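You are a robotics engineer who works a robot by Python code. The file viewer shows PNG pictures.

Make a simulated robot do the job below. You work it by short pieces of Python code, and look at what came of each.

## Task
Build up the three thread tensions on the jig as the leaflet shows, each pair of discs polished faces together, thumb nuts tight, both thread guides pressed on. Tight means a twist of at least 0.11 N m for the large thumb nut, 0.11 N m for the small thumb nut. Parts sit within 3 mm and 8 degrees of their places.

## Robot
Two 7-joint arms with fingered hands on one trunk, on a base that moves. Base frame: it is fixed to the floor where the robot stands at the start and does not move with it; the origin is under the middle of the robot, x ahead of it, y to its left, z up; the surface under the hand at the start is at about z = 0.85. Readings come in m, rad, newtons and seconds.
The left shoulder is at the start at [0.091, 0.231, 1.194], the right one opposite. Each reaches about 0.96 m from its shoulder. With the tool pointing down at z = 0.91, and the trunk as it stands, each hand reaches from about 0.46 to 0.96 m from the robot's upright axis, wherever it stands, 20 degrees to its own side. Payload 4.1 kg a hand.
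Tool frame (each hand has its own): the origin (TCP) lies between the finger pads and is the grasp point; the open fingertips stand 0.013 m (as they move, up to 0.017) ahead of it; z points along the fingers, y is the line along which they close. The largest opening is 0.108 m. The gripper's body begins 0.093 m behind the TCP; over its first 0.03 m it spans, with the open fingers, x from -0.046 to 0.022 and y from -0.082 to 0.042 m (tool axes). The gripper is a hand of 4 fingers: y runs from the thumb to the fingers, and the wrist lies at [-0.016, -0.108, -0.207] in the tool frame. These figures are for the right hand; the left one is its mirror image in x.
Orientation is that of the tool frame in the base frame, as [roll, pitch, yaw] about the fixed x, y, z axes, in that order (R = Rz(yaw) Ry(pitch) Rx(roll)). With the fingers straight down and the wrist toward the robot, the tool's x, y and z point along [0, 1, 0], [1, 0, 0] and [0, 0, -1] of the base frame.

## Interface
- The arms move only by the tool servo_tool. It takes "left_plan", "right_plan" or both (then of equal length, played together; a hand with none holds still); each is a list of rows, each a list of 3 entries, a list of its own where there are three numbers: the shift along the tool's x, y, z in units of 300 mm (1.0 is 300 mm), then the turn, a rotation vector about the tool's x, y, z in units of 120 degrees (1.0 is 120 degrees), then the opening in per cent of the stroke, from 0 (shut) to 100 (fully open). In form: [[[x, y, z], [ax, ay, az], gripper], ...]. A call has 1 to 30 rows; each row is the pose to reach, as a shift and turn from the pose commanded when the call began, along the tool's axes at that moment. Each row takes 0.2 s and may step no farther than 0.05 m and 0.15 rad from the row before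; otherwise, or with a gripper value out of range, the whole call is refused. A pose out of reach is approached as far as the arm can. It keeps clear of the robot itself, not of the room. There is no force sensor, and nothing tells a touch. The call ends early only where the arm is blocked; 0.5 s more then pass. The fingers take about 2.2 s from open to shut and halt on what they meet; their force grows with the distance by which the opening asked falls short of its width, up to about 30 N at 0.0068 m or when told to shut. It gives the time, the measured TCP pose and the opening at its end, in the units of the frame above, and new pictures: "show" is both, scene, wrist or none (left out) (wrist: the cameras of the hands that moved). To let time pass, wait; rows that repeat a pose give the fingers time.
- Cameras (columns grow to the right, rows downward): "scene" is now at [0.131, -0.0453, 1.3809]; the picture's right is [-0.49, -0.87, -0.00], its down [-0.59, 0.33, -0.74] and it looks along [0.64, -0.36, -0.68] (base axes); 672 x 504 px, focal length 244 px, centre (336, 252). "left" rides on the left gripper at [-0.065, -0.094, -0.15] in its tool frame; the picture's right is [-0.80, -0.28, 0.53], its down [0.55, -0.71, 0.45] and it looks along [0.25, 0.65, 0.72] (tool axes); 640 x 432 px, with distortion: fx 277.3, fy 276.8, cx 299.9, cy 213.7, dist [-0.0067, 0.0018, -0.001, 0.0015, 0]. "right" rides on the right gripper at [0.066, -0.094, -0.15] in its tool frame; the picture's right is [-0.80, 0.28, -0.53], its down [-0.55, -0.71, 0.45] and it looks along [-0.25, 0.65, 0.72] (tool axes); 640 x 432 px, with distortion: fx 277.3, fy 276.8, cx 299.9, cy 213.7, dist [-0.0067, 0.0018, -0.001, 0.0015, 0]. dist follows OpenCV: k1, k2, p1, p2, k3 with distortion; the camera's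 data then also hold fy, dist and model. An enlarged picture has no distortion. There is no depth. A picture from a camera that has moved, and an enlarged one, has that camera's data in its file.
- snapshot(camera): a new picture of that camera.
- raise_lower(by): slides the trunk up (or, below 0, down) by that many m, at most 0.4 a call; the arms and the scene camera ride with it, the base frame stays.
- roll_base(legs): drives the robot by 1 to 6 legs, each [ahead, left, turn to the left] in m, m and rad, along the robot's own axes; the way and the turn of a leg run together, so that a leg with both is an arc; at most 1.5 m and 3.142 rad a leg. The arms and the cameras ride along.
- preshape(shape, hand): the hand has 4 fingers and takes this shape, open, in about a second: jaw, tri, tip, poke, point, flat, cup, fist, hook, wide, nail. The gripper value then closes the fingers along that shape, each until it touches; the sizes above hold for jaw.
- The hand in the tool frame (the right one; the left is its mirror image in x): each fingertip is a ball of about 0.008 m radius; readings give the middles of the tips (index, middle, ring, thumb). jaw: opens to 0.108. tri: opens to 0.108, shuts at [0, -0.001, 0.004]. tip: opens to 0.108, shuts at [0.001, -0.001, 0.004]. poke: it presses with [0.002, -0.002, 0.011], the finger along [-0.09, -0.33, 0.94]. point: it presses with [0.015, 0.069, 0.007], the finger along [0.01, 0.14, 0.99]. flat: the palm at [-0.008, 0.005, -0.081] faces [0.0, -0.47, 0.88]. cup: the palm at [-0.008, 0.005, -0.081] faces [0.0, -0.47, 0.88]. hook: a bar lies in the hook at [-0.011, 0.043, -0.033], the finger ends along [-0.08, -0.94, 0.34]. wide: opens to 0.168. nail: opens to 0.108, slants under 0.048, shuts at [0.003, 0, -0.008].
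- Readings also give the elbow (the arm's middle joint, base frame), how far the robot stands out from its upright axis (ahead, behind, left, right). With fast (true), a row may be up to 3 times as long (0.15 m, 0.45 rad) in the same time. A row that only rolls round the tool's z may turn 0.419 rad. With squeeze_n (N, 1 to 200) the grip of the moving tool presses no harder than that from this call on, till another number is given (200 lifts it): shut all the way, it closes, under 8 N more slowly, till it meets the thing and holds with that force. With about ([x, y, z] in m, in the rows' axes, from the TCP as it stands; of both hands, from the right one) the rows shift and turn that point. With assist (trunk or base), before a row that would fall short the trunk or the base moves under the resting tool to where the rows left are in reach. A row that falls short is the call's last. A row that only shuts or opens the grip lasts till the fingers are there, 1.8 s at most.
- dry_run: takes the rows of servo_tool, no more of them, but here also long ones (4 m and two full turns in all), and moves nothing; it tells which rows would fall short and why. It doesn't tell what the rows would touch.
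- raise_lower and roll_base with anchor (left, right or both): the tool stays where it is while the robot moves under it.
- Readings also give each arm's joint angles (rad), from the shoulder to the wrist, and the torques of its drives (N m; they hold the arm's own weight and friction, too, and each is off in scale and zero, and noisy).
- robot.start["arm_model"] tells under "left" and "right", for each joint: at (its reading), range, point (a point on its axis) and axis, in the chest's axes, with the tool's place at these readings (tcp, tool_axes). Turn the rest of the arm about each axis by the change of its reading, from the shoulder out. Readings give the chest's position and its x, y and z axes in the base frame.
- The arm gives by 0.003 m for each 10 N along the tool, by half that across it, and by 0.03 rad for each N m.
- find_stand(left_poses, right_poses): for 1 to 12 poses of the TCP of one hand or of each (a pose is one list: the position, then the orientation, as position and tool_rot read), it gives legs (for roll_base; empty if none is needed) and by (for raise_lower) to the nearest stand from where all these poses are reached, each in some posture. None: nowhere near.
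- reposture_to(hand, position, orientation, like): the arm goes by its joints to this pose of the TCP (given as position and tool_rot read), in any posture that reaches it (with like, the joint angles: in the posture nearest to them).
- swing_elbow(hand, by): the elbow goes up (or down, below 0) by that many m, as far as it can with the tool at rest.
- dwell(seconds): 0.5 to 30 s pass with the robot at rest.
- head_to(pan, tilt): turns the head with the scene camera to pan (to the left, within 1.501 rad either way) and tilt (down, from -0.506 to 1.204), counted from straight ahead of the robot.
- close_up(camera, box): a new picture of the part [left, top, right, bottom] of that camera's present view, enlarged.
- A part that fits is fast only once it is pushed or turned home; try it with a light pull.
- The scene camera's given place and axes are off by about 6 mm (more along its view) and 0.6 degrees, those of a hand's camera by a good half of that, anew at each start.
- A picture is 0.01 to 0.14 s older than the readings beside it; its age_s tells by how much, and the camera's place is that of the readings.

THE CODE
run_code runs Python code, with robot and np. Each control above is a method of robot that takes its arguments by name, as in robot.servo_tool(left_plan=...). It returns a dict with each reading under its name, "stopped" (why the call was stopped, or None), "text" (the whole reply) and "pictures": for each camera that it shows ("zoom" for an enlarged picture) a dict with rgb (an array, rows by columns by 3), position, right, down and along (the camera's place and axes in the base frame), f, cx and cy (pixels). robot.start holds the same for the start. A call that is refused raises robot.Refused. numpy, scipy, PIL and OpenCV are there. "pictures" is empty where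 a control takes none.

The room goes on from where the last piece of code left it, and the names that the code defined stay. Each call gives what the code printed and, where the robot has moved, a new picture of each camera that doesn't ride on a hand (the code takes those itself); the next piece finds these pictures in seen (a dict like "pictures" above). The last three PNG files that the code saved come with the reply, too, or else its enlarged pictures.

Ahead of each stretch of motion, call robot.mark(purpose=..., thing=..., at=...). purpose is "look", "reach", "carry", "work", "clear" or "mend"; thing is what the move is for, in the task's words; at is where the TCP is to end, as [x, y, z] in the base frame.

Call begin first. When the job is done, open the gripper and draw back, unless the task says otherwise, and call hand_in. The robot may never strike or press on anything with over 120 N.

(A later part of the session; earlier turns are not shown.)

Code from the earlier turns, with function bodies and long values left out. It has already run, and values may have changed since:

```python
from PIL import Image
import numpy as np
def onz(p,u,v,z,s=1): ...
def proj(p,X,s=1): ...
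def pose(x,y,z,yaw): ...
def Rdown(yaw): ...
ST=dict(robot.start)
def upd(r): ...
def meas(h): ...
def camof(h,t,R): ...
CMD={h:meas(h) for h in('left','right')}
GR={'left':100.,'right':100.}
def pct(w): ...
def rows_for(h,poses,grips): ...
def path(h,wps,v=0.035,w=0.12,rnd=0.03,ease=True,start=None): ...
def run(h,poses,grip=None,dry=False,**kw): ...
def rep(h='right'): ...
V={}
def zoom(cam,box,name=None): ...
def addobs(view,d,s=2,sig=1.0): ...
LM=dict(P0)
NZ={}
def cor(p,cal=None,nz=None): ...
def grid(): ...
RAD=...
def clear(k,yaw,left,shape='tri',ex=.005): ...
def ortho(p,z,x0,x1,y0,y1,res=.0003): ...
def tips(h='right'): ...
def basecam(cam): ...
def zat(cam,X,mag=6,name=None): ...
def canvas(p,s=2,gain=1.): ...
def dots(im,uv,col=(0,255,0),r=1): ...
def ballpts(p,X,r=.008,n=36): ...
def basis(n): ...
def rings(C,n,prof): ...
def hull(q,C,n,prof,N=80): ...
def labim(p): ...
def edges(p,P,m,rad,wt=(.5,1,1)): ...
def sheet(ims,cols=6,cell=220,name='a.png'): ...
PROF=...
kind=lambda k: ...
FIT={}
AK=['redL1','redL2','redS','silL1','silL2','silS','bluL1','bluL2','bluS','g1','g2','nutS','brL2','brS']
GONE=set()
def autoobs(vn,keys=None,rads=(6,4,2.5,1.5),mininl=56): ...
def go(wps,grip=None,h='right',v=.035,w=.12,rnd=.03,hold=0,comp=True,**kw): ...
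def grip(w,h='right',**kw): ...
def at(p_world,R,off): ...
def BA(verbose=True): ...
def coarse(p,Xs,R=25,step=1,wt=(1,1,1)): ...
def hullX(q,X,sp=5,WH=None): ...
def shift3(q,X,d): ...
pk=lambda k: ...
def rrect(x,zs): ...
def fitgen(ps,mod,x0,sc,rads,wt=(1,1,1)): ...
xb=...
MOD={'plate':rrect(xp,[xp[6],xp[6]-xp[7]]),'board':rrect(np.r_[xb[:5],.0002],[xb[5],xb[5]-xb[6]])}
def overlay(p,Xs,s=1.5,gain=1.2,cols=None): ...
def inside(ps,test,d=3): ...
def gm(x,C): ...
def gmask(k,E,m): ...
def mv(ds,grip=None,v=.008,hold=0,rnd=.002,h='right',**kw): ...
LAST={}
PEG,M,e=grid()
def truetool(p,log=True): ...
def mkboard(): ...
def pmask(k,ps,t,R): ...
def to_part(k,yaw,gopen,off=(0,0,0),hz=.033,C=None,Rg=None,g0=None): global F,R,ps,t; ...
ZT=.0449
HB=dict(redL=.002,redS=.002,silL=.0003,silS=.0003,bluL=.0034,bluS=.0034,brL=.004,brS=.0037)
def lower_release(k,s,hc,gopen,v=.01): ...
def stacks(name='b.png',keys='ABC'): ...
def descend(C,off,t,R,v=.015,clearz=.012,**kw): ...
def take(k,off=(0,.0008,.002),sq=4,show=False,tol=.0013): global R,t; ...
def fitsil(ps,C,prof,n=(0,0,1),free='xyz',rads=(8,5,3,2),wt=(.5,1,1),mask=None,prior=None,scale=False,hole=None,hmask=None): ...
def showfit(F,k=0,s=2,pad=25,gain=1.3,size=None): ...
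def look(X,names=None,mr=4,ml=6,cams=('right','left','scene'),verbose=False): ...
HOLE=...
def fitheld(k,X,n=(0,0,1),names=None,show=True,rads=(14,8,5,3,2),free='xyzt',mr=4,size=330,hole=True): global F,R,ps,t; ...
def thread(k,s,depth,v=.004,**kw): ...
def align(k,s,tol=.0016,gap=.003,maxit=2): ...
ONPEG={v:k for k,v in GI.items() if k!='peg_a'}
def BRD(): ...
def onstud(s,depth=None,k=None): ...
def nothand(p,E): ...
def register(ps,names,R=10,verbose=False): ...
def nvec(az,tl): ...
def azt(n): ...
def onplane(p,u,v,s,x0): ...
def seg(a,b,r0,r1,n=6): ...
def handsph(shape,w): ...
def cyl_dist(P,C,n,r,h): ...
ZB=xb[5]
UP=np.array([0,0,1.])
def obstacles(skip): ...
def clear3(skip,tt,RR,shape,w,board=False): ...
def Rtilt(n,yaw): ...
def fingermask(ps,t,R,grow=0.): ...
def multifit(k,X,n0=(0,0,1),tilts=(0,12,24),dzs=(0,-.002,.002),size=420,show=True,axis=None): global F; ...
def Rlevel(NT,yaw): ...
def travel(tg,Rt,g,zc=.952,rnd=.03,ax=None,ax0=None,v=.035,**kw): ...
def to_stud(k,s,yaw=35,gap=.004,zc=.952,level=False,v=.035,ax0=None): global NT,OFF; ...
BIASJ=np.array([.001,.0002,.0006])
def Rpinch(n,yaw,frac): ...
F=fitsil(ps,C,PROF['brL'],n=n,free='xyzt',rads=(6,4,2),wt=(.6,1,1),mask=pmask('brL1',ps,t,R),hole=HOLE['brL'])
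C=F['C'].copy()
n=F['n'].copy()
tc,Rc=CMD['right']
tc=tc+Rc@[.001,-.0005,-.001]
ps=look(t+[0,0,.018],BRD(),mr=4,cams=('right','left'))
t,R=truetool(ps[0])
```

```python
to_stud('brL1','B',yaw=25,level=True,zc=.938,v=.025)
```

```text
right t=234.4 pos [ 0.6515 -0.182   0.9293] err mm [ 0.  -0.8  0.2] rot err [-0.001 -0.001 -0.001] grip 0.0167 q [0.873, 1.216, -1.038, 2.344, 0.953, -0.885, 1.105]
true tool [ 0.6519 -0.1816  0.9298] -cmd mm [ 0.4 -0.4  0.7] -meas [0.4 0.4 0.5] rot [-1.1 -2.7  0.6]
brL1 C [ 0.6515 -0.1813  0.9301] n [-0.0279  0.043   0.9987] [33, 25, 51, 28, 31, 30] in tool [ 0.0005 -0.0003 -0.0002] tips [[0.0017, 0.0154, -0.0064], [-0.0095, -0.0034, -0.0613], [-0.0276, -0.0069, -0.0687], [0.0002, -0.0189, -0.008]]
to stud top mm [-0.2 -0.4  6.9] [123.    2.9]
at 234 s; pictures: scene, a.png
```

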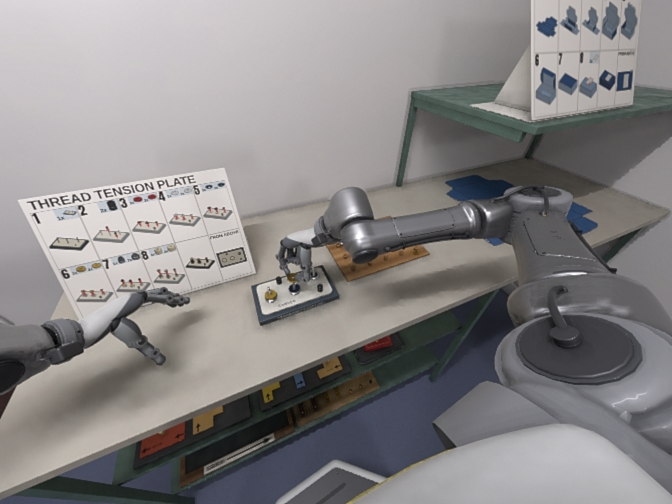

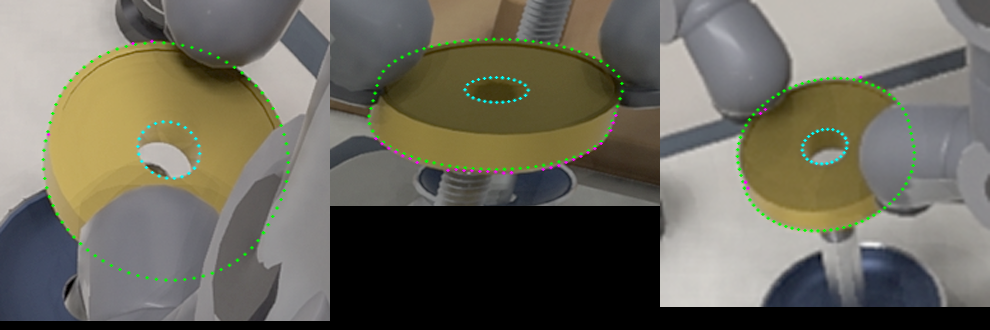

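```python
thread('brL1','B',.005);onstud('B',k='brL1');lower_release('brL1','B',.021,.036)
to_part('brS',41,.028,(.0005,-.0005,-.0037),hz=.03,g0=.036)
stacks()
```

```text
right t=235.9 pos [ 0.6539 -0.1799  0.9186] err mm [2.2 1.1 1.4] rot err [-0.    -0.003 -0.001] grip 0.0167 q [0.852, 1.201, -1.047, 2.332, 0.922, -0.878, 1.103]
true tool [ 0.6529 -0.1806  0.918 ] -cmd mm [1.2 0.4 0.7] -meas [-1.  -0.7 -0.6] rot [-1.6 -2.1 -0.7]
brL1 C [ 0.6525 -0.1803  0.9182] n [-0.0388  0.0542  0.9978] [34, 50, 48, 22, 18, 24] in tool [ 0.0005 -0.0003 -0.0001] tips [[0.0017, 0.0154, -0.0064], [-0.0095, -0.0034, -0.0613], [-0.0276, -0.0069, -0.0687], [0.0002, -0.0189, -0.008]]
to stud top mm [ 0.8  0.6 -5. ]
right t=238.5 pos [ 0.6528 -0.18    0.8996] err mm [1.9 1.6 1.3] rot err [ 0.    -0.004 -0.001] grip 0.0372 q [0.817, 1.182, -1.059, 2.314, 0.876, -0.864, 1.1]
right t=242.8 pos [ 0.6235 -0.5796  0.8885] err mm [ 1.3 -2.2 -0.5] rot err [ 0.001 -0.001  0.001] grip 0.0275 q [0.689, 1.787, -1.054, 1.847, 2.196, -0.606, -0.787]
true tool [ 0.6263 -0.5796  0.8879] -cmd mm [ 4.1 -2.2 -1.1] -meas [ 2.8  0.  -0.6] rot [ 0.6 -1.4 -0.5]
brS [ 0.6235 -0.5771  0.8633] [0.2079 0.2628 0.    ] [66, 67, 77] in tool [ 0.0037 -0.0005  0.0246] [[0.002, 0.0225, -0.0069], [-0.0098, -0.004, -0.0511], [-0.0269, -0.0075, -0.0608], [-0.0002, -0.0222, -0.009]]
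at 243 s; pictures: scene, a.png, b.png
```

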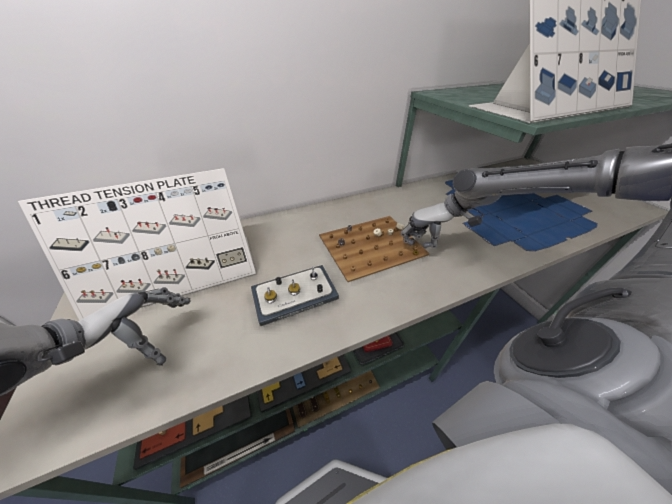

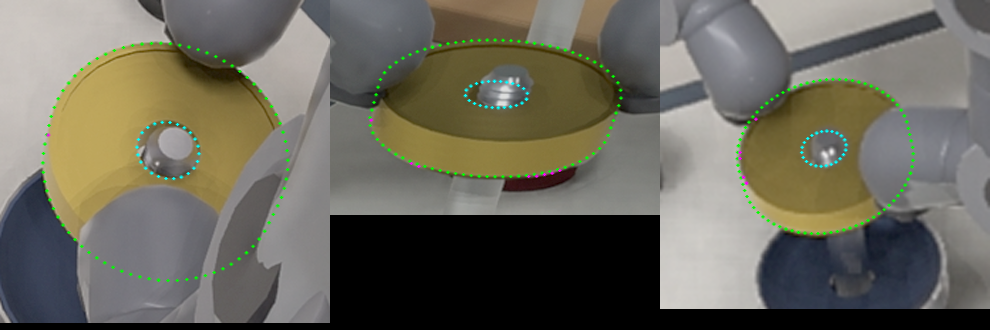

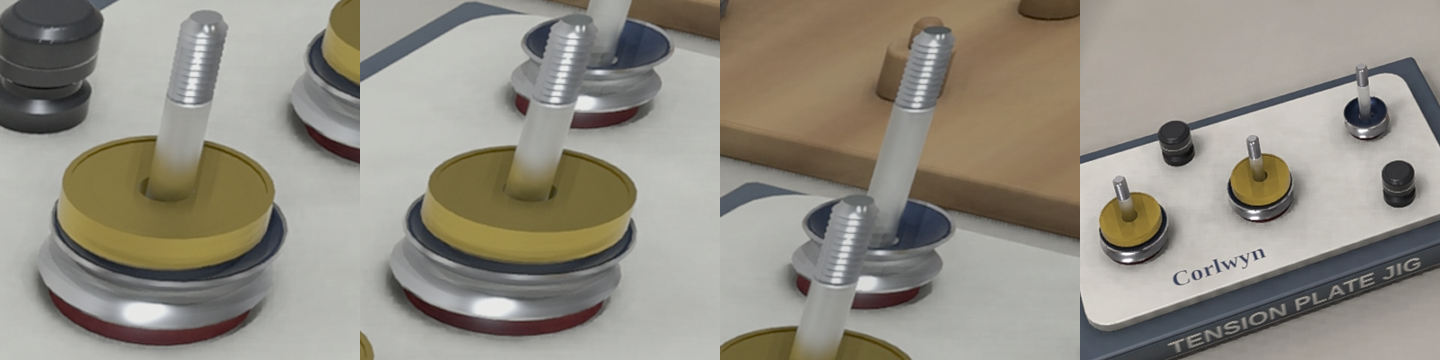

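```python
C=F['C'].copy();offg=np.array([.001,0,ZB+.0012-C[2]]);KP=.6;descend(C,offg,t,R,v=.009,clearz=.014)
ps=look(C,BRD(),mr=5);t,R=truetool(ps[0]);e=C-R@offg-t;print('off by (tool)',(R.T@e*1e3).round(1),ST['right_fingertips'])
sheet([canvas(ps[0],1.1,1.3)[:,110:],canvas(ps[1],1.1,1.5)[:,110:]],2,480)
```

```text
true tool [ 0.6249 -0.5764  0.8592] -cmd mm [ 3.8  0.  -1.7] -meas [ 4.   0.4 -1.4] rot [-0.3 -3.1  0.1]
off by (tool) [-0.6 -1.5 -1.4] [[0.002, 0.0225, -0.0069], [-0.0098, -0.004, -0.0511], [-0.0269, -0.0075, -0.0608], [-0.0002, -0.0222, -0.009]]
at 245 s; pictures: scene, a.png
```

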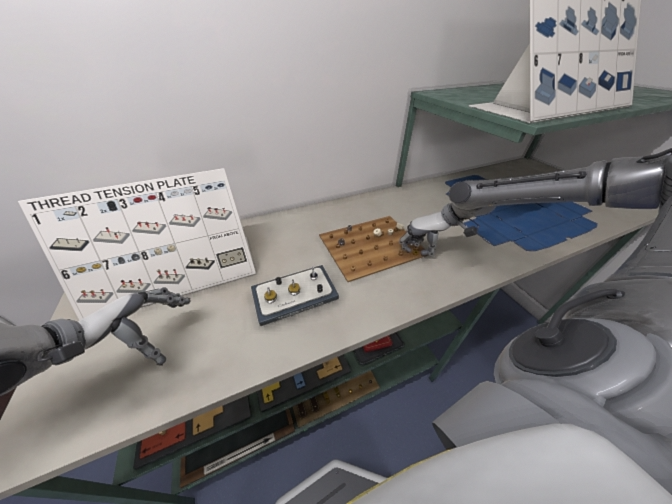

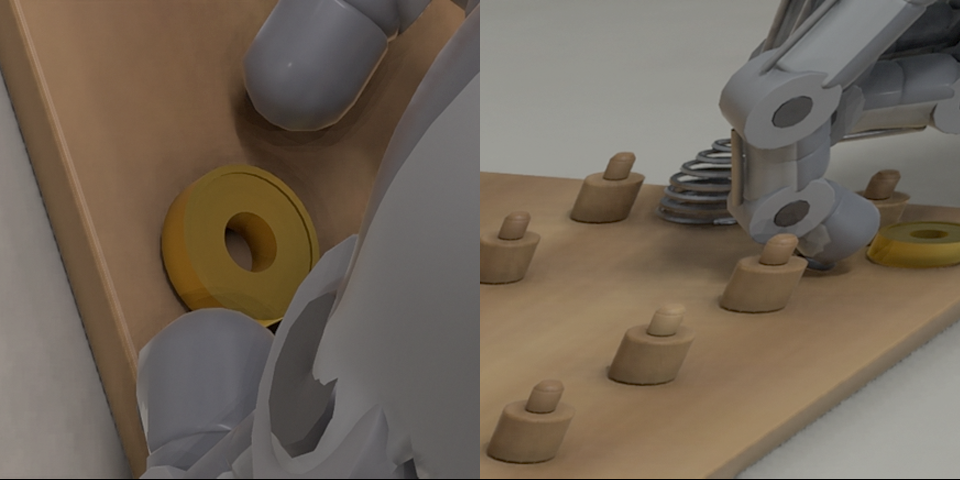

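```python
F1=fitsil(ps[:1],C,PROF['brS'],free='xyz',rads=(8,5,3,2),wt=(.6,1,1),mask=pmask('brS',ps,t,R),hole=HOLE['brS']);print(R.T@(F1['C']-t),F1['inl'],(F1['C']-C)*1e3,NZ[ps[0]['stamp']]*1e3)
Image.fromarray(overlay(LAST['right'],[MOD[k] for k in BRD()],1.5)).save('a.png')
im=canvas(ps[1],2,1.5);q=cor(ps[1]);T=t+np.array(ST['right_fingertips'])@R.T;dots(im,proj(q,ballpts(q,T[0]),2));Image.fromarray(im[250:650,550:1100]).save('b.png')
```

```text
[ 0.0012 -0.002  -0.0057] [57, 36] [-0.8834  0.2662  1.5501] [ 2.1268  1.3615 -0.9194  0.0087  0.489   0.5266]
at 245 s; pictures: a.png, b.png
```

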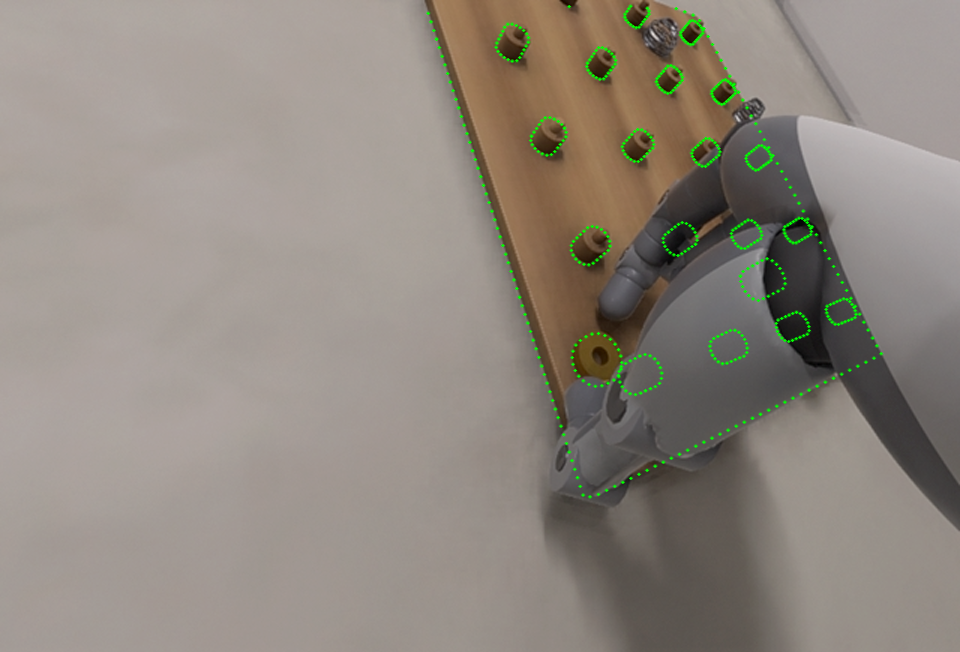

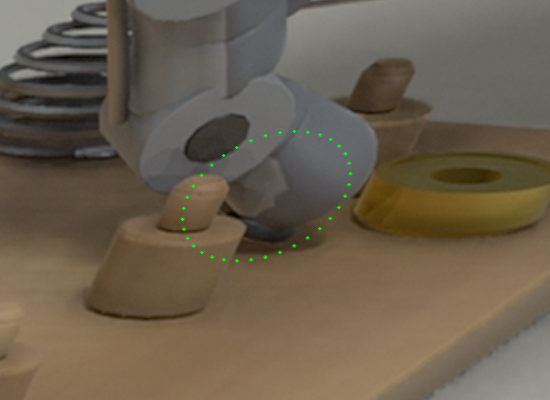

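```python
tc,Rc=CMD['right'];tc=tc+Rc@[-.0007,-.0005,0]
run('right',[(tc,Rc)]*4,[0]*4,squeeze_n=5);rep();print(ST['right_fingertips'])
robot.mark(purpose='carry',thing='small brass washer',at=(LM['c:C']+[0,0,.018]).tolist())
run('right',[(tc+UP*z,Rc) for z in(.004,.011,.019)]);rep();GONE.add('brS')
ps=look(t+[0,0,.02],BRD(),mr=5);t,R=truetool(ps[0]);print(ST['right_fingertips'])
multifit('brS',t+R@[.0008,0,-.0015],UP,tilts=(0,10,20),dzs=(0,.002))
```

```text
right t=246.6 pos [ 0.6211 -0.5769  0.8611] err mm [-0.1  0.4  0.1] rot err [ 0.001 -0.001  0.001] grip 0.0113 q [0.656, 1.752, -1.07, 1.841, 2.169, -0.559, -0.796]
[[0.0022, 0.0139, -0.0066], [-0.009, -0.0037, -0.0575], [-0.0271, -0.0069, -0.0655], [0.0013, -0.0139, -0.0092]]
right t=247.6 pos [ 0.6233 -0.5788  0.8813] err mm [ 2.1 -1.5  1.3] rot err [ 0.002 -0.001 -0.001] grip 0.0107 q [0.67, 1.777, -1.049, 1.85, 2.18, -0.59, -0.78]
true tool [ 0.6257 -0.5773  0.8802] -cmd mm [4.5 0.  0.3] -meas [ 2.4  1.5 -1.1] rot [-0.7 -1.6 -0.7]
[[0.0022, 0.0139, -0.0066], [-0.0087, -0.0028, -0.0584], [-0.0271, -0.0069, -0.0655], [0.0013, -0.0139, -0.0092]]
brS C [ 0.6262 -0.5768  0.8824] n [-0.0288  0.1374  0.9901] [101.9   8.1] [25, 33, 46, 14, 11, 26] in tool [ 0.      0.0006 -0.0021] [ 0.1212  0.069  -0.9902]
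at 248 s; pictures: scene, a.png
```

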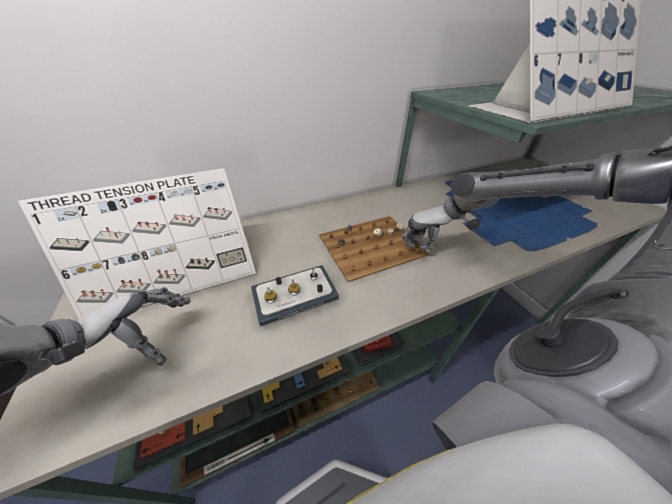

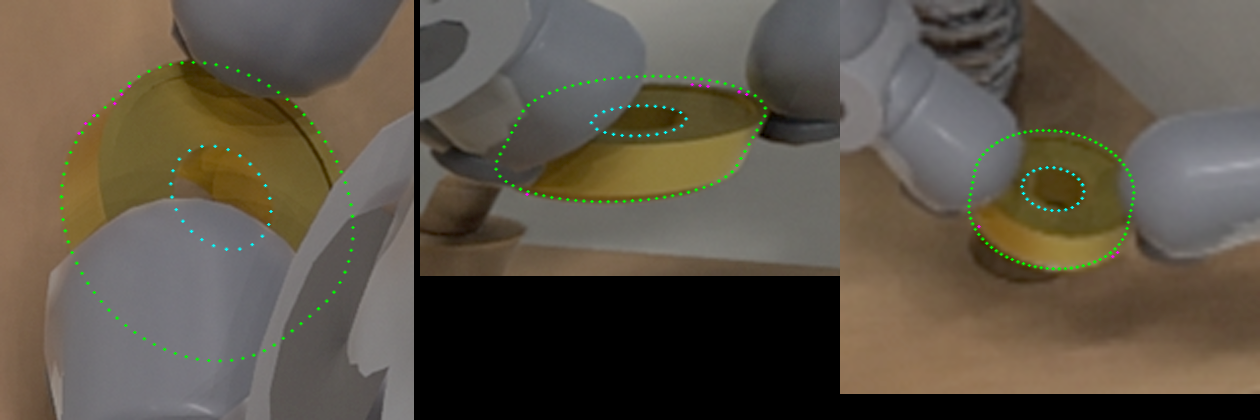

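```python
to_stud('brS','C',yaw=30,level=True,zc=.938,v=.025)
```

```text
right t=252.2 pos [ 0.6683 -0.2456  0.9289] err mm [ 0.2 -0.5  0.8] rot err [-0.002  0.005 -0.   ] grip 0.0 q [0.84, 1.321, -1.028, 2.342, 0.895, -0.864, 0.904]
true tool [ 0.6686 -0.2446  0.9286] -cmd mm [0.5 0.5 0.5] -meas [ 0.3  1.  -0.3] rot [-0.5  2.4  0.2]
brS C [ 0.6215 -0.0989  0.99  ] n [-0.8376 -0.3987  0.3733] [0, 6, 0, 0, 4, 6] in tool [ 0.156   0.0354 -0.0404] tips [[0.0032, 0.0054, -0.0063], [-0.0095, -0.0029, -0.0621], [-0.0269, -0.0062, -0.0688], [0.0026, -0.0059, -0.0083]]
Traceback (most recent call last):
  File "code82", line 18, in to_stud
    fitheld(k,lambda t,R:t+R@OFF,Rp@NT);print('to stud top mm',((F['C']-top)*1e3).round(1),azt(F['n']))
    ~~~~~~~^^^^^^^^^^^^^^^^^^^^^^^^^^^^
  File "code58", line 59, in fitheld
    if show: sheet([showfit(F,i,size=size,gain=1.5,pad=30) for i in range(len(ps))],3,size)
                    ~~~~~~~^^^^^^^^^^^^^^^^^^^^^^^^^^^^^^^
  File "code58", line 31, in showfit
    im=canvas(dict(rgb=c),s,gain);dots(im,(P-lo)*s,(0,255,0),1);E=F['D'][k][0];bad=np.abs(F['res'][k])>1
  File "code18", line 13, in canvas
    im=cv2.resize(p['rgb'],None,fx=s,fy=s,interpolation=cv2.INTER_CUBIC)
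cv2.error: OpenCV(4.12.0) /io/opencv/modules/imgproc/src/resize.cpp:4208: error: (-215:Assertion failed) !ssize.empty() in function 'resize'
at 252 s; pictures: scene, 1005_zoom.png, 1006_zoom.png, 1008_zoom.png
```

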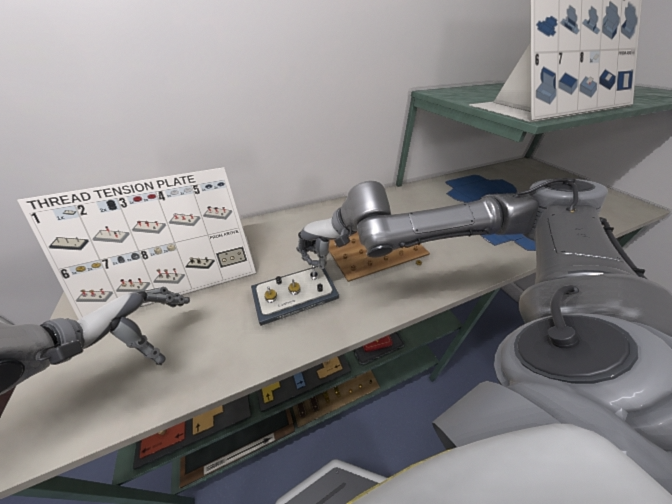

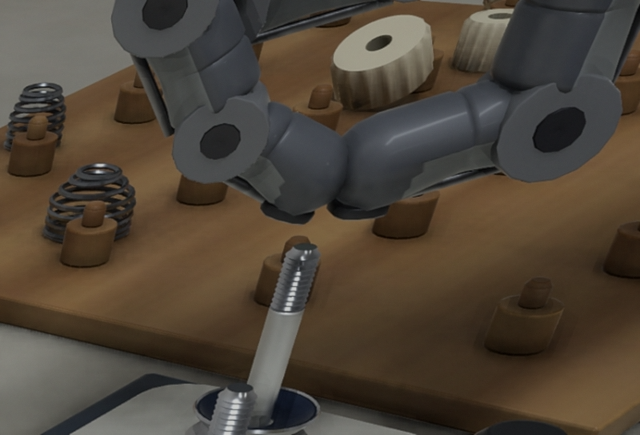

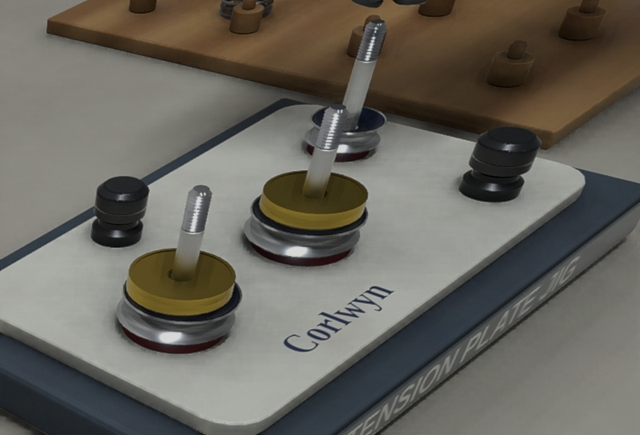

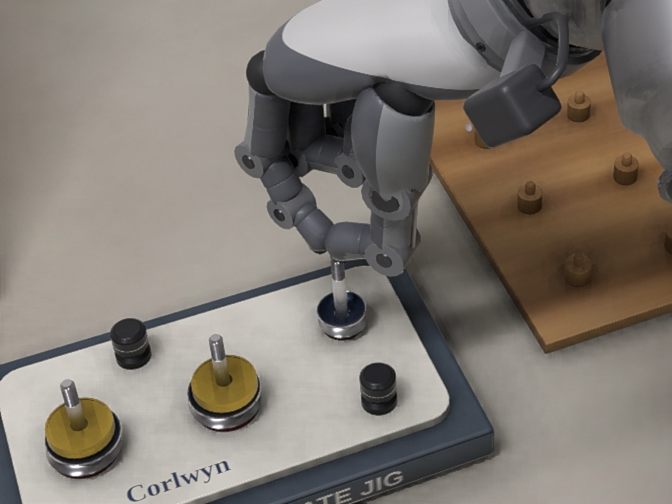

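```python
ZTAB=ZB-xb[6];Cw=onz(cor(basecam('scene')),419,263,ZTAB+.003);print(Cw,ZTAB)
pS=zat('scene',Cw,6);u,v=proj(cor(pS),Cw).astype(int);print(proj(cor(basecam('left')),Cw))
pl_=zoom('left',[540,50,640,118])
sheet([canvas(dict(rgb=pS['rgb'][v-50:v+50,u-50:u+50]),5,1.3),canvas(pl_,1.1,1.4)[:,200:]],2,500)
```

```text
[ 0.5872 -0.559   0.8557] 0.8527047488375891
[640.7516  73.3431]
at 252 s; pictures: a.png
```

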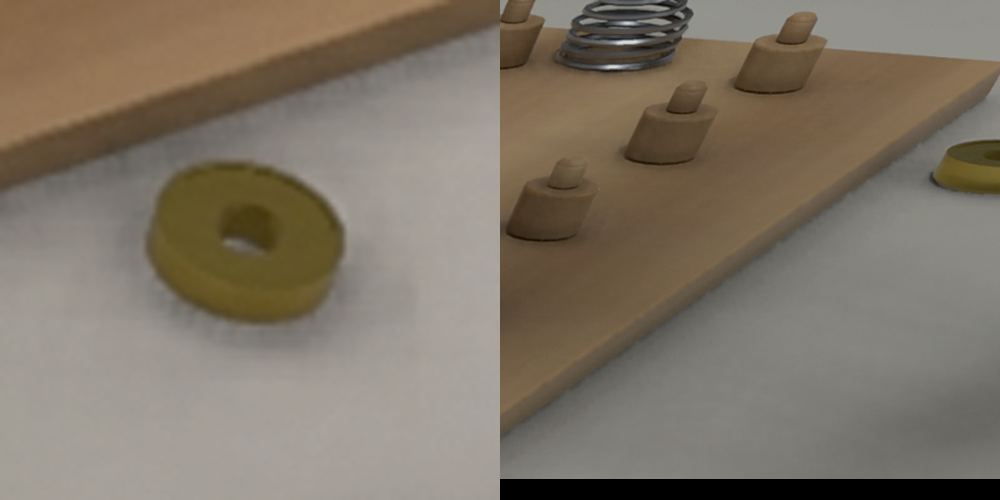

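```python
register([pS],BRD(),2);Fw=fitsil([pS],np.r_[Cw[:2],ZTAB+.0037],PROF['brS'],free='xy',rads=(10,6,3,2),wt=(.6,1,1),hole=HOLE['brS']);C=Fw['C'].copy();print(C,Fw['inl'])
MOD['brS']=rings(C,UP,PROF['brS']);LM['c:brS']=C;GONE.discard('brS')
Rg=Rdown(np.radians(62));offg=np.array([.0018,-.0003,-.0015]);tg=at(C,Rg,offg);tc,Rc=CMD['right']
d=run('right',path('right',[(tc+[0,0,.02],Rc),(tg+[0,0,.08],Rg),(tg,Rg)],v=.05,w=.15),dry=True);print(d['text']);assert 'every row' in d['text']
robot.mark(purpose='mend',thing='small brass washer',at=tg.tolist())
travel(tg+[0,0,.022]-[.002,0,0],Rg,.028,zc=.93);rep()
ps=look(C,BRD(),mr=4,cams=('right','scene'));t,R=truetool(ps[0])
F=fitsil(ps,C,PROF['brS'],free='xyz',rads=(8,5,3,2),wt=(.6,1,1),mask=pmask('brS',ps,t,R),hole=HOLE['brS']);print(F['C'],F['inl'],R.T@(F['C']-t),ST['right_fingertips'])
sheet([showfit(F,i,size=420,gain=1.3,pad=30) for i in range(2)],3,420)
```

```text
[ 0.589  -0.5587  0.8564] [80, 27]
every row is in reach
right fingertips at the last pose, as now bent (base frame): [[0.591, -0.552, 0.862], [0.598, -0.566, 0.917], [0.613, -0.577, 0.924], [0.586, -0.563, 0.864]]
right t=255.5 pos [ 0.5901 -0.5598  0.8775] err mm [ 1.4 -0.5  0.6] rot err [ 0.003 -0.002 -0.006] grip 0.0292 q [0.705, 1.772, -1.061, 1.813, 2.379, -0.81, -1.222]
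true tool [ 0.5933 -0.5594  0.8776] -cmd mm [ 4.6 -0.1  0.7] -meas [3.2 0.4 0.1] rot [ 0.6 -0.4 -4.4]
[ 0.5898 -0.5592  0.8557] [52, 68, 30, 20] [ 0.0031 -0.0016  0.0219] [[0.0012, 0.022, -0.0088], [-0.0092, -0.0037, -0.0508], [-0.0272, -0.0076, -0.0598], [0.0005, -0.0232, -0.0099]]
at 256 s; pictures: scene, a.png
```

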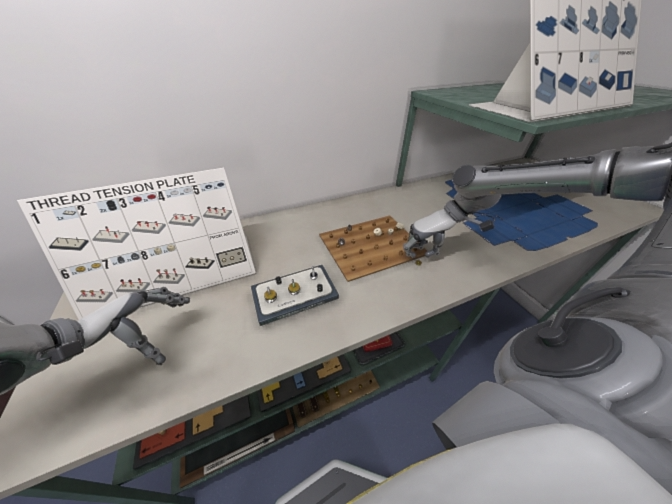

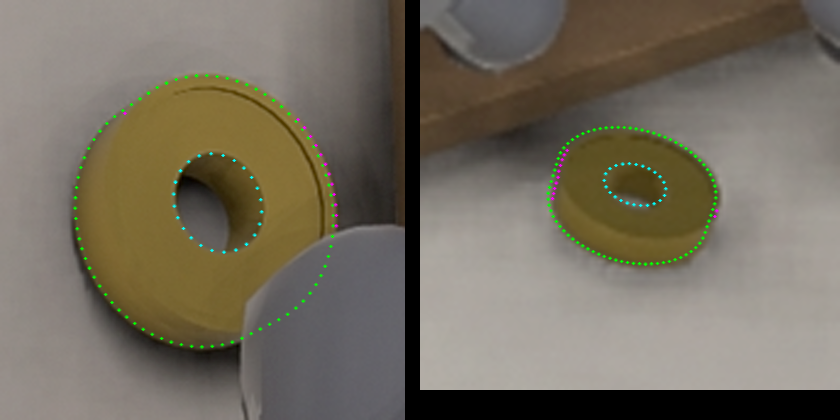

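```python
C=np.r_[F['C'][:2],.856];d=C-R@offg-t
mv([d+[0,0,.012],d],v=.008,rnd=.005);rep()
ps=look(C,BRD(),mr=5,cams=('right','scene'));t,R=truetool(ps[0])
F=fitsil(ps,C,PROF['brS'],free='xy',rads=(8,5,3,2),wt=(.6,1,1),mask=pmask('brS',ps,t,R),hole=HOLE['brS']);print(F['C'],F['inl'],R.T@(F['C']-t),ST['right_fingertips'])
q=cor(ps[1]);im=canvas(ps[1],3,1.3);T=t+np.array(ST['right_fingertips'])@R.T
for i in(0,3): dots(im,proj(q,ballpts(q,T[i]),3))
u,v=proj(q,C,3).astype(int);sheet([showfit(F,0,size=420,gain=1.3,pad=60),im[v-260:v+160,u-210:u+210]],2,420)
```

```text
right t=257.0 pos [ 0.5891 -0.5588  0.8539] err mm [2.2 1.  0.1] rot err [ 0.001 -0.001 -0.006] grip 0.0292 q [0.674, 1.742, -1.072, 1.803, 2.368, -0.777, -1.246]
true tool [ 0.5912 -0.5592  0.8541] -cmd mm [4.3 0.6 0.3] -meas [ 2.1 -0.4  0.2] rot [-0.1 -0.6 -4.1]
[ 0.5896 -0.5592  0.856 ] [44, 73, 36, 15] [ 0.0014 -0.0008 -0.0019] [[0.0012, 0.022, -0.0088], [-0.0092, -0.0037, -0.0508], [-0.0272, -0.0076, -0.0598], [0.0005, -0.0232, -0.0099]]
at 257 s; pictures: scene, a.png
```

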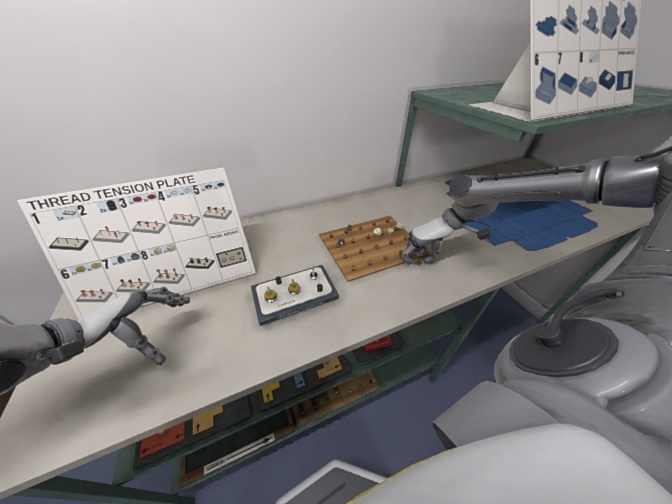

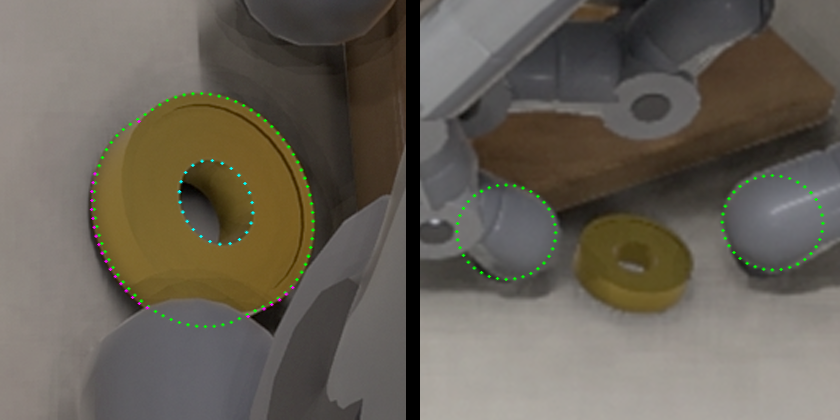

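```python
tc,Rc=CMD['right'];run('right',[(tc,Rc)]*4,[0]*4,squeeze_n=5);rep();print(ST['right_fingertips'])
run('right',[(tc+UP*z,Rc) for z in(.002,.006)]);rep();GONE.add('brS')
ps=look(t+[0,0,.006],BRD(),mr=5,cams=('right','scene'));t,R=truetool(ps[0]);print(ST['right_fingertips'])
multifit('brS',t+R@[.0014,0,-.0015],UP,tilts=(0,10,20),dzs=(0,),show=False);i0=[showfit(F,i,size=330,gain=1.3,pad=30) for i in range(2)]
upd(robot.dwell(seconds=2));rep()
ps=look(t,BRD(),mr=5,cams=('right','scene'));t,R=truetool(ps[0]);print(ST['right_fingertips'])
multifit('brS',F['C'],F['n'],tilts=(0,10),dzs=(0,),show=False);sheet(i0+[showfit(F,i,size=330,gain=1.3,pad=30) for i in range(2)],4,330)
```

```text
right t=258.7 pos [ 0.5892 -0.559   0.8539] err mm [2.3 0.8 0.1] rot err [ 0.001 -0.001 -0.006] grip 0.0116 q [0.674, 1.742, -1.072, 1.801, 2.368, -0.777, -1.248]
[[0.0025, 0.013, -0.0091], [-0.0094, -0.0037, -0.058], [-0.0274, -0.0066, -0.0651], [0.0008, -0.014, -0.0093]]
right t=259.5 pos [ 0.5883 -0.5615  0.8605] err mm [ 1.4 -1.7  0.7] rot err [ 0.001 -0.001 -0.006] grip 0.0116 q [0.679, 1.754, -1.065, 1.806, 2.372, -0.789, -1.241]
true tool [ 0.5905 -0.561   0.8622] -cmd mm [ 3.6 -1.3  2.4] -meas [2.2 0.5 1.7] rot [-0.6  0.1 -3.4]
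[[0.0025, 0.013, -0.0091], [-0.0096, -0.0034, -0.0575], [-0.0268, -0.0074, -0.0658], [0.0008, -0.014, -0.0093]]
brS C [ 0.5886 -0.5597  0.8627] n [-0.0697  0.0089  0.9975] [172.7   4. ] [41, 58, 6, 25] in tool [ 0.0023  0.0003 -0.0005] [ 0.0654 -0.0256 -0.9975]
right t=261.5 pos [ 0.5886 -0.5615  0.8603] err mm [ 1.7 -1.7  0.5] rot err [ 0.001 -0.001 -0.006] grip 0.0116 q [0.679, 1.752, -1.065, 1.805, 2.372, -0.789, -1.241]
true tool [ 0.5908 -0.561   0.8619] -cmd mm [ 3.8 -1.2  2.1] -meas [2.2 0.5 1.6] rot [ 0.4 -0.1 -3.8]
[[0.0025, 0.013, -0.0091], [-0.0096, -0.0034, -0.0575], [-0.0268, -0.0074, -0.0658], [0.0008, -0.014, -0.0093]]
brS C [ 0.5888 -0.5597  0.8625] n [-0.0677  0.0047  0.9977] [176.    3.9] [41, 58, 7, 25] in tool [ 0.0023  0.0002 -0.0006] [ 0.0619 -0.0275 -0.9977]
at 262 s; pictures: scene, a.png
```

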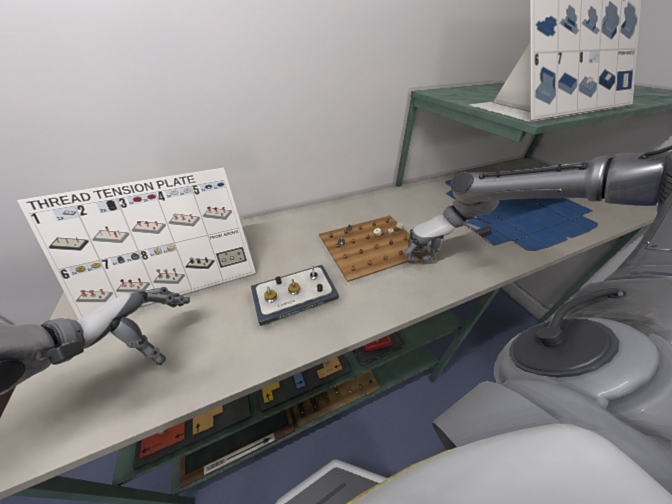

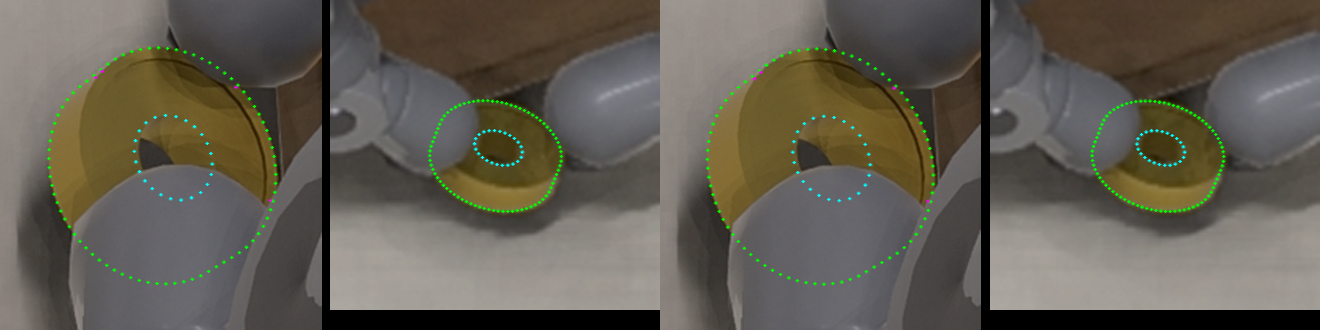

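```python
OFF=R.T@(F['C']-t);NT=R.T@F['n'];Rp=Rlevel(NT,40);top=LM['c:C']+[0,0,ZT];hov=at(top+[0,0,HB['brS']+.004],Rp,OFF)-BIASJ;tc,Rc=CMD['right']
robot.mark(purpose='carry',thing='small brass washer',at=(hov-[0,0,.032]).tolist())
pl=path('right',[(np.r_[tc[:2],.893],Rc),(np.array([.625,-.41,.897]),Rlevel(NT,50)),(np.array([.65,-.32,.952]),Rlevel(NT,43)),(np.r_[hov[:2],.955],Rp),(hov+[0,0,.012],Rp)],v=.022,rnd=.025)+[(hov+[0,0,s],Rp) for s in(.007,.003,0)]
pl=[(tc+[0,0,.004],Rc)]+pl;print(len(pl));run('right',pl);rep();assert ST['right_grip_width']>.005
fitheld('brS',lambda t,R:t+R@OFF,Rp@NT);print('to stud top mm',((F['C']-top)*1e3).round(1),azt(F['n']))
```

```text
23
right t=267.1 pos [ 0.6702 -0.2469  0.9291] err mm [ 0.2  0.1 -0.4] rot err [ 0.     0.001 -0.   ] grip 0.0116 q [0.988, 1.314, -1.124, 2.285, 1.115, -0.874, 0.634]
true tool [ 0.6712 -0.2469  0.9282] -cmd mm [ 1.3  0.1 -1.3] -meas [ 1.   0.  -0.9] rot [-0.1 -0.9  1.5]
brS C [ 0.6693 -0.2451  0.9297] n [ 0.0224 -0.0127  0.9997] [39, 35, 45, 19, 31, 20] in tool [ 0.0027 -0.0004 -0.0013] tips [[0.0025, 0.013, -0.0091], [-0.0096, -0.0034, -0.0575], [-0.0268, -0.0074, -0.0658], [0.0008, -0.014, -0.0093]]
to stud top mm [-0.4 -0.2  6.5] [-29.6   1.5]
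at 267 s; pictures: scene, a.png
```

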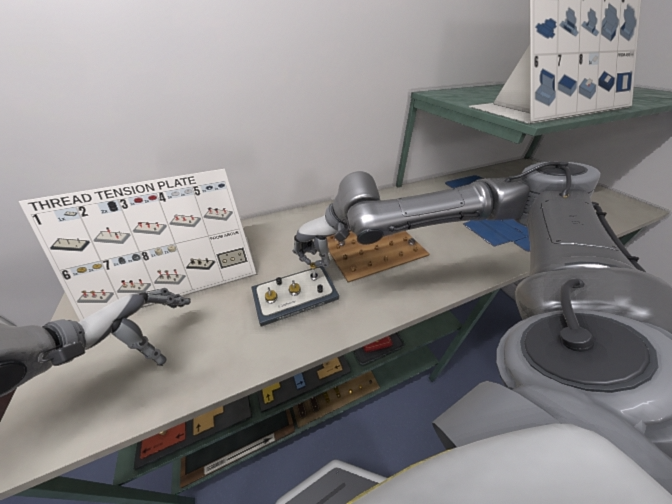

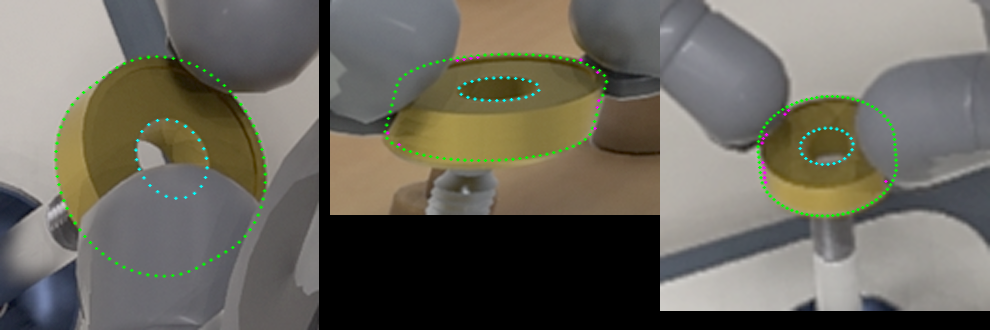

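```python
thread('brS','C',.005);onstud('C',k='brS');lower_release('brS','C',.018,.027)
ims=[]
for k,vs in(('sprL1',['r2b','s1b','l1b']),('sprS',['r2b','s1b','l1b']),('sprL2',['r1b','s1b','l2b'])):
    pf=[(.0005,.0113),(.006,.0110),(.011,.0095),(.016,.0068),(.0195,.0048)] if 'L' in k else [(.0005,.0080),(.006,.0078),(.011,.0070),(.016,.0057),(.0195,.0045)]
    pp=[V[v] for v in vs];Fk=fitsil(pp,np.r_[LM[k][:2],ZB],pf,free='xyh',scale=True,rads=(4,3,2),wt=(.5,1,1));FIT[k]=Fk
    print(k,Fk['C'],LM[k],np.round(Fk['prof'],4).tolist(),Fk['inl']);ims+=[showfit(Fk,i,size=200,pad=8) for i in range(3)]
sheet(ims,6,200,'b.png')
```

```text
right t=268.6 pos [ 0.6732 -0.2477  0.9168] err mm [ 2.7 -0.7 -0.9] rot err [ 0.     0.001 -0.   ] grip 0.0116 q [0.969, 1.3, -1.131, 2.272, 1.091, -0.866, 0.632]
true tool [ 0.6726 -0.2469  0.9178] -cmd mm [2.1 0.  0.1] -meas [-0.6  0.8  1. ] rot [ 0.  -0.2  1. ]
brS C [ 0.6702 -0.2447  0.9192] n [0.105  0.0693 0.9921] [25, 38, 45, 12, 14, 22] in tool [ 0.0033 -0.0005 -0.0012] tips [[0.0025, 0.013, -0.0091], [-0.0096, -0.0034, -0.0575], [-0.0268, -0.0074, -0.0658], [0.0008, -0.014, -0.0093]]
to stud top mm [ 0.5  0.2 -3.9]
right t=271.1 pos [ 0.671  -0.2477  0.8941] err mm [ 1.  -0.6 -0.6] rot err [ 0.     0.001 -0.   ] grip 0.0265 q [0.923, 1.279, -1.145, 2.257, 1.028, -0.846, 0.639]
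sprL1 [ 0.7816 -0.3964  0.8594] [ 0.7807 -0.3958  0.8783] [[0.0005, 0.0119], [0.0056, 0.0116], [0.0104, 0.0101], [0.0151, 0.0074], [0.0184, 0.0054]] [55, 47, 45]
sprS [ 0.8325 -0.459   0.8594] [ 0.832  -0.4582  0.8784] [[0.0005, 0.0086], [0.0056, 0.0084], [0.0102, 0.0076], [0.0149, 0.0063], [0.0181, 0.0051]] [74, 66, 54]
sprL2 [ 0.6723 -0.6032  0.8594] [ 0.671  -0.6021  0.8787] [[0.0005, 0.0119], [0.0054, 0.0116], [0.01, 0.0101], [0.0145, 0.0074], [0.0176, 0.0054]] [62, 57, 59]
at 271 s; pictures: scene, a.png, b.png
```

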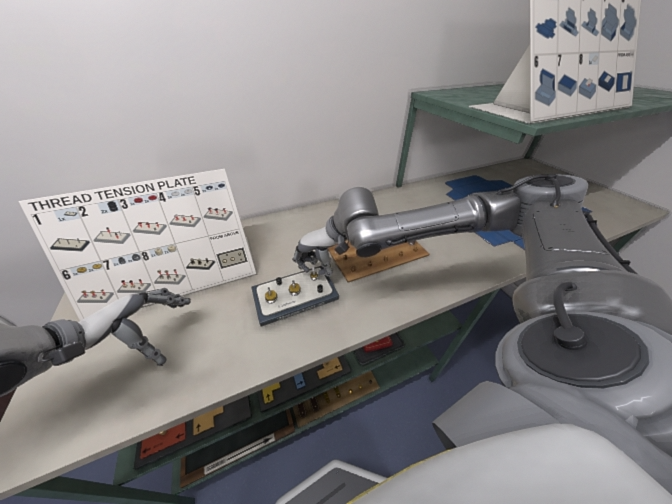

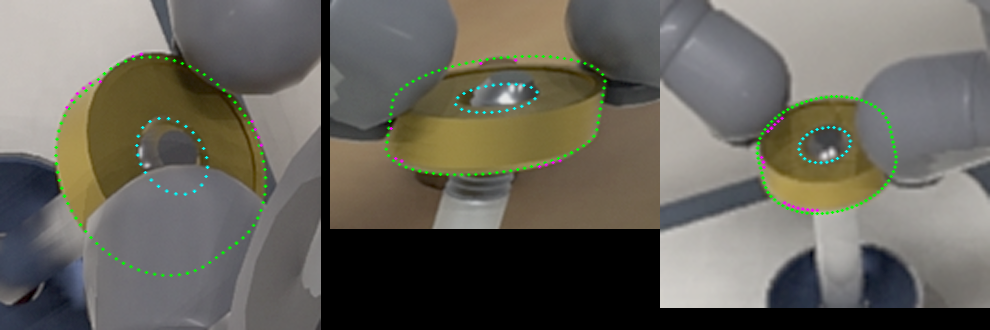

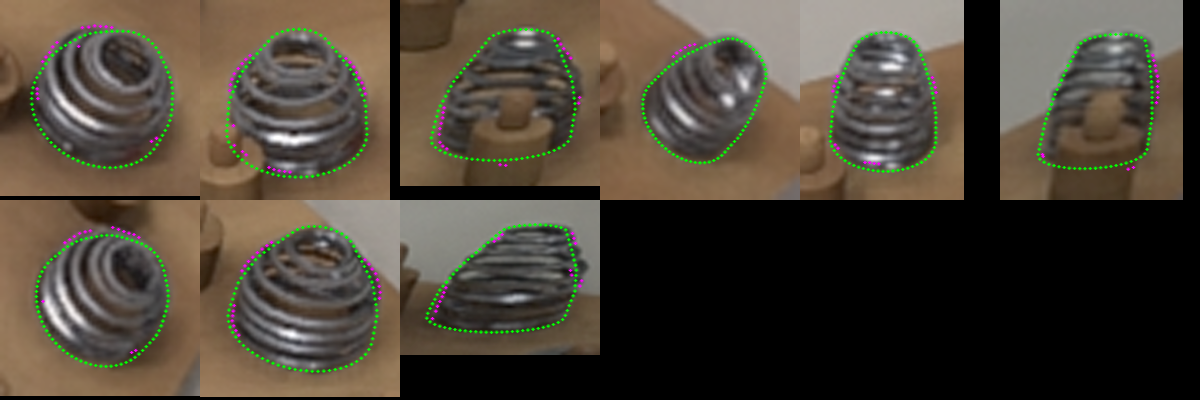

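```python
PROF['sprL']=[(h-.009,r) for h,r in[(.0005,.0112),(.005,.0114),(.009,.0108),(.0125,.0094),(.016,.0072),(.019,.005)]]
PROF['sprS']=[(h-.009,r) for h,r in[(.0005,.0083),(.005,.0083),(.009,.008),(.0125,.0072),(.016,.0061),(.019,.0048)]]
ims=[]
for k,vs in(('sprL1',['r2b','s1b','l1b']),('sprS',['r2b','s1b','l1b']),('sprL2',['r1b','s1b','l2b'])):
    pp=[V[v] for v in vs];Fk=fitsil(pp,FIT[k]['C']+[0,0,.009],PROF[kind(k)],free='xy',rads=(4,3,2),wt=(.5,1,1));LM['c:'+k]=Fk['C'];LM[k]=Fk['C'].copy();print(k,Fk['C'],Fk['inl']);MOD[k]=rings(Fk['C'],UP,PROF[kind(k)])
ys=np.arange(-90,131,10);print('yaw   ',' '.join('%4d'%y for y in ys))
for k in('sprL1','sprS','sprL2','nutS'):
    for sh in('tri','tip'):
        print('%-6s'%k,' '.join('%4d'%round(1e3*clear3([k],np.r_[LM[k][:2],ZB+.012],Rdown(np.radians(y)),sh,2*RAD[k]+.008)) for y in ys),sh)
```

```text
sprL1 [ 0.781  -0.3963  0.8684] [55, 56, 62]
sprS [ 0.8321 -0.4588  0.8684] [74, 73, 64]
sprL2 [ 0.6717 -0.6026  0.8684] [65, 65, 63]
yaw     -90  -80  -70  -60  -50  -40  -30  -20  -10    0   10   20   30   40   50   60   70   80   90  100  110  120  130
sprL1    -5   -8  -10  -10   -8   -4   -1    2    5    7    9    9    6    3   -1   -4   -7  -10  -11  -11   -7   -6  -10 tri
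sprL1    -5   -8  -10  -10   -8   -4   -1    2    5    8    9    9    8    4    0   -2   -2   -2   -5   -9  -11  -11   -8 tip
sprS     -5   -8  -10  -10   -8   -4    0    3    6    8   10    7    5    2   -1   -4   -6  -10  -11  -10   -6   -5   -9 tri
sprS     -5   -8  -10  -10   -8   -4    0    3    6    8   11   11    7    4    1    0    1   -1   -4   -7  -10   -9   -7 tip
sprL2    11   11    8    5    2   -2   -5   -8  -11  -11   -9   -5   -8  -11  -11   -9   -6   -3    1    4    3   -1   -3 tri
sprL2    11   14   11    6    2   -2   -4   -4   -3   -7  -11  -11   -9   -6   -2    2    5    7   10   13   12    7    4 tip
nutS     -6   -4   -5   -6   -7   -6   -3    1    3    4    1   -2   -5   -7   -6   -4   -3   -6   -7   -7   -6   -4    0 tri
nutS     -5   -6   -6   -3    0    4    8   11   14   12   10    6    3   -1   -4   -5   -5   -3   -6   -7   -6   -4    0 tip
at 271 s; pictures: none, as the robot has not moved
```

```python
k='sprL1';C=LM['c:'+k];Rg=Rdown(np.radians(18));t0,R0=CMD['right'];GONE.add('brS')
AK+=['sprL1','sprL2','sprS','nutL1','nutL2']
PROF['nutL']=[(-.0071,.0113),(-.0061,.0125),(.0061,.0125),(.0071,.0113)]
for kk in('nutL1','nutL2'): MOD[kk]=rings(FIT[kk]['C'],FIT[kk]['n'],PROF['nutL'])
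def BRD(): return ['board']+[k for k in AK if k not in GONE and k[:2]!='sp']+['peg%d%d'%ij for ij in PEG if ij not in ONPEG or ONPEG[ij] in GONE]
robot.mark(purpose='reach',thing='large spring',at=[C[0],C[1],.872])
run('right',path('right',[(np.r_[t0[:2],.955],R0),(np.r_[C[:2]+[-.015,.015],.955],Rg),(np.r_[C[:2]-[.0015,0],.93],Rg)]))
upd(robot.preshape(shape='tri',hand='right'));GR['right']=100.
mv([[0,0,-.03]],pct(.031),v=.005);rep()
ps=look(C,BRD(),mr=4);t,R=truetool(ps[0])
F=fitsil(ps,C,PROF['sprL'],free='xy',rads=(8,5,3),wt=(.6,1,1),mask=pmask(k,ps,t,R));print(F['C'],F['inl'],R.T@(F['C']-t),ST['right_fingertips'])
sheet([showfit(F,i,size=400,gain=1.3,pad=20) for i in range(3)],3,400);stacks()
```

```text
right t=276.3 pos [ 0.7809 -0.3947  0.8994] err mm [ 1.4  1.6 -0.6] rot err [ 0.002 -0.003  0.003] grip 0.0309 q [0.934, 1.339, -1.122, 1.922, 1.054, -0.796, 0.674]
true tool [ 0.7824 -0.3958  0.8998] -cmd mm [ 2.9  0.5 -0.2] -meas [ 1.5 -1.1  0.4] rot [ 0.5 -3.3  1.6]
[ 0.781  -0.3965  0.8684] [23, 37, 58] [-0.0002 -0.0016  0.0314] [[0.01, 0.0227, 0.0035], [-0.0098, 0.0224, 0.0039], [-0.0271, -0.0071, -0.06], [-0.0018, -0.0228, 0.003]]
at 276 s; pictures: scene, a.png, b.png
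```

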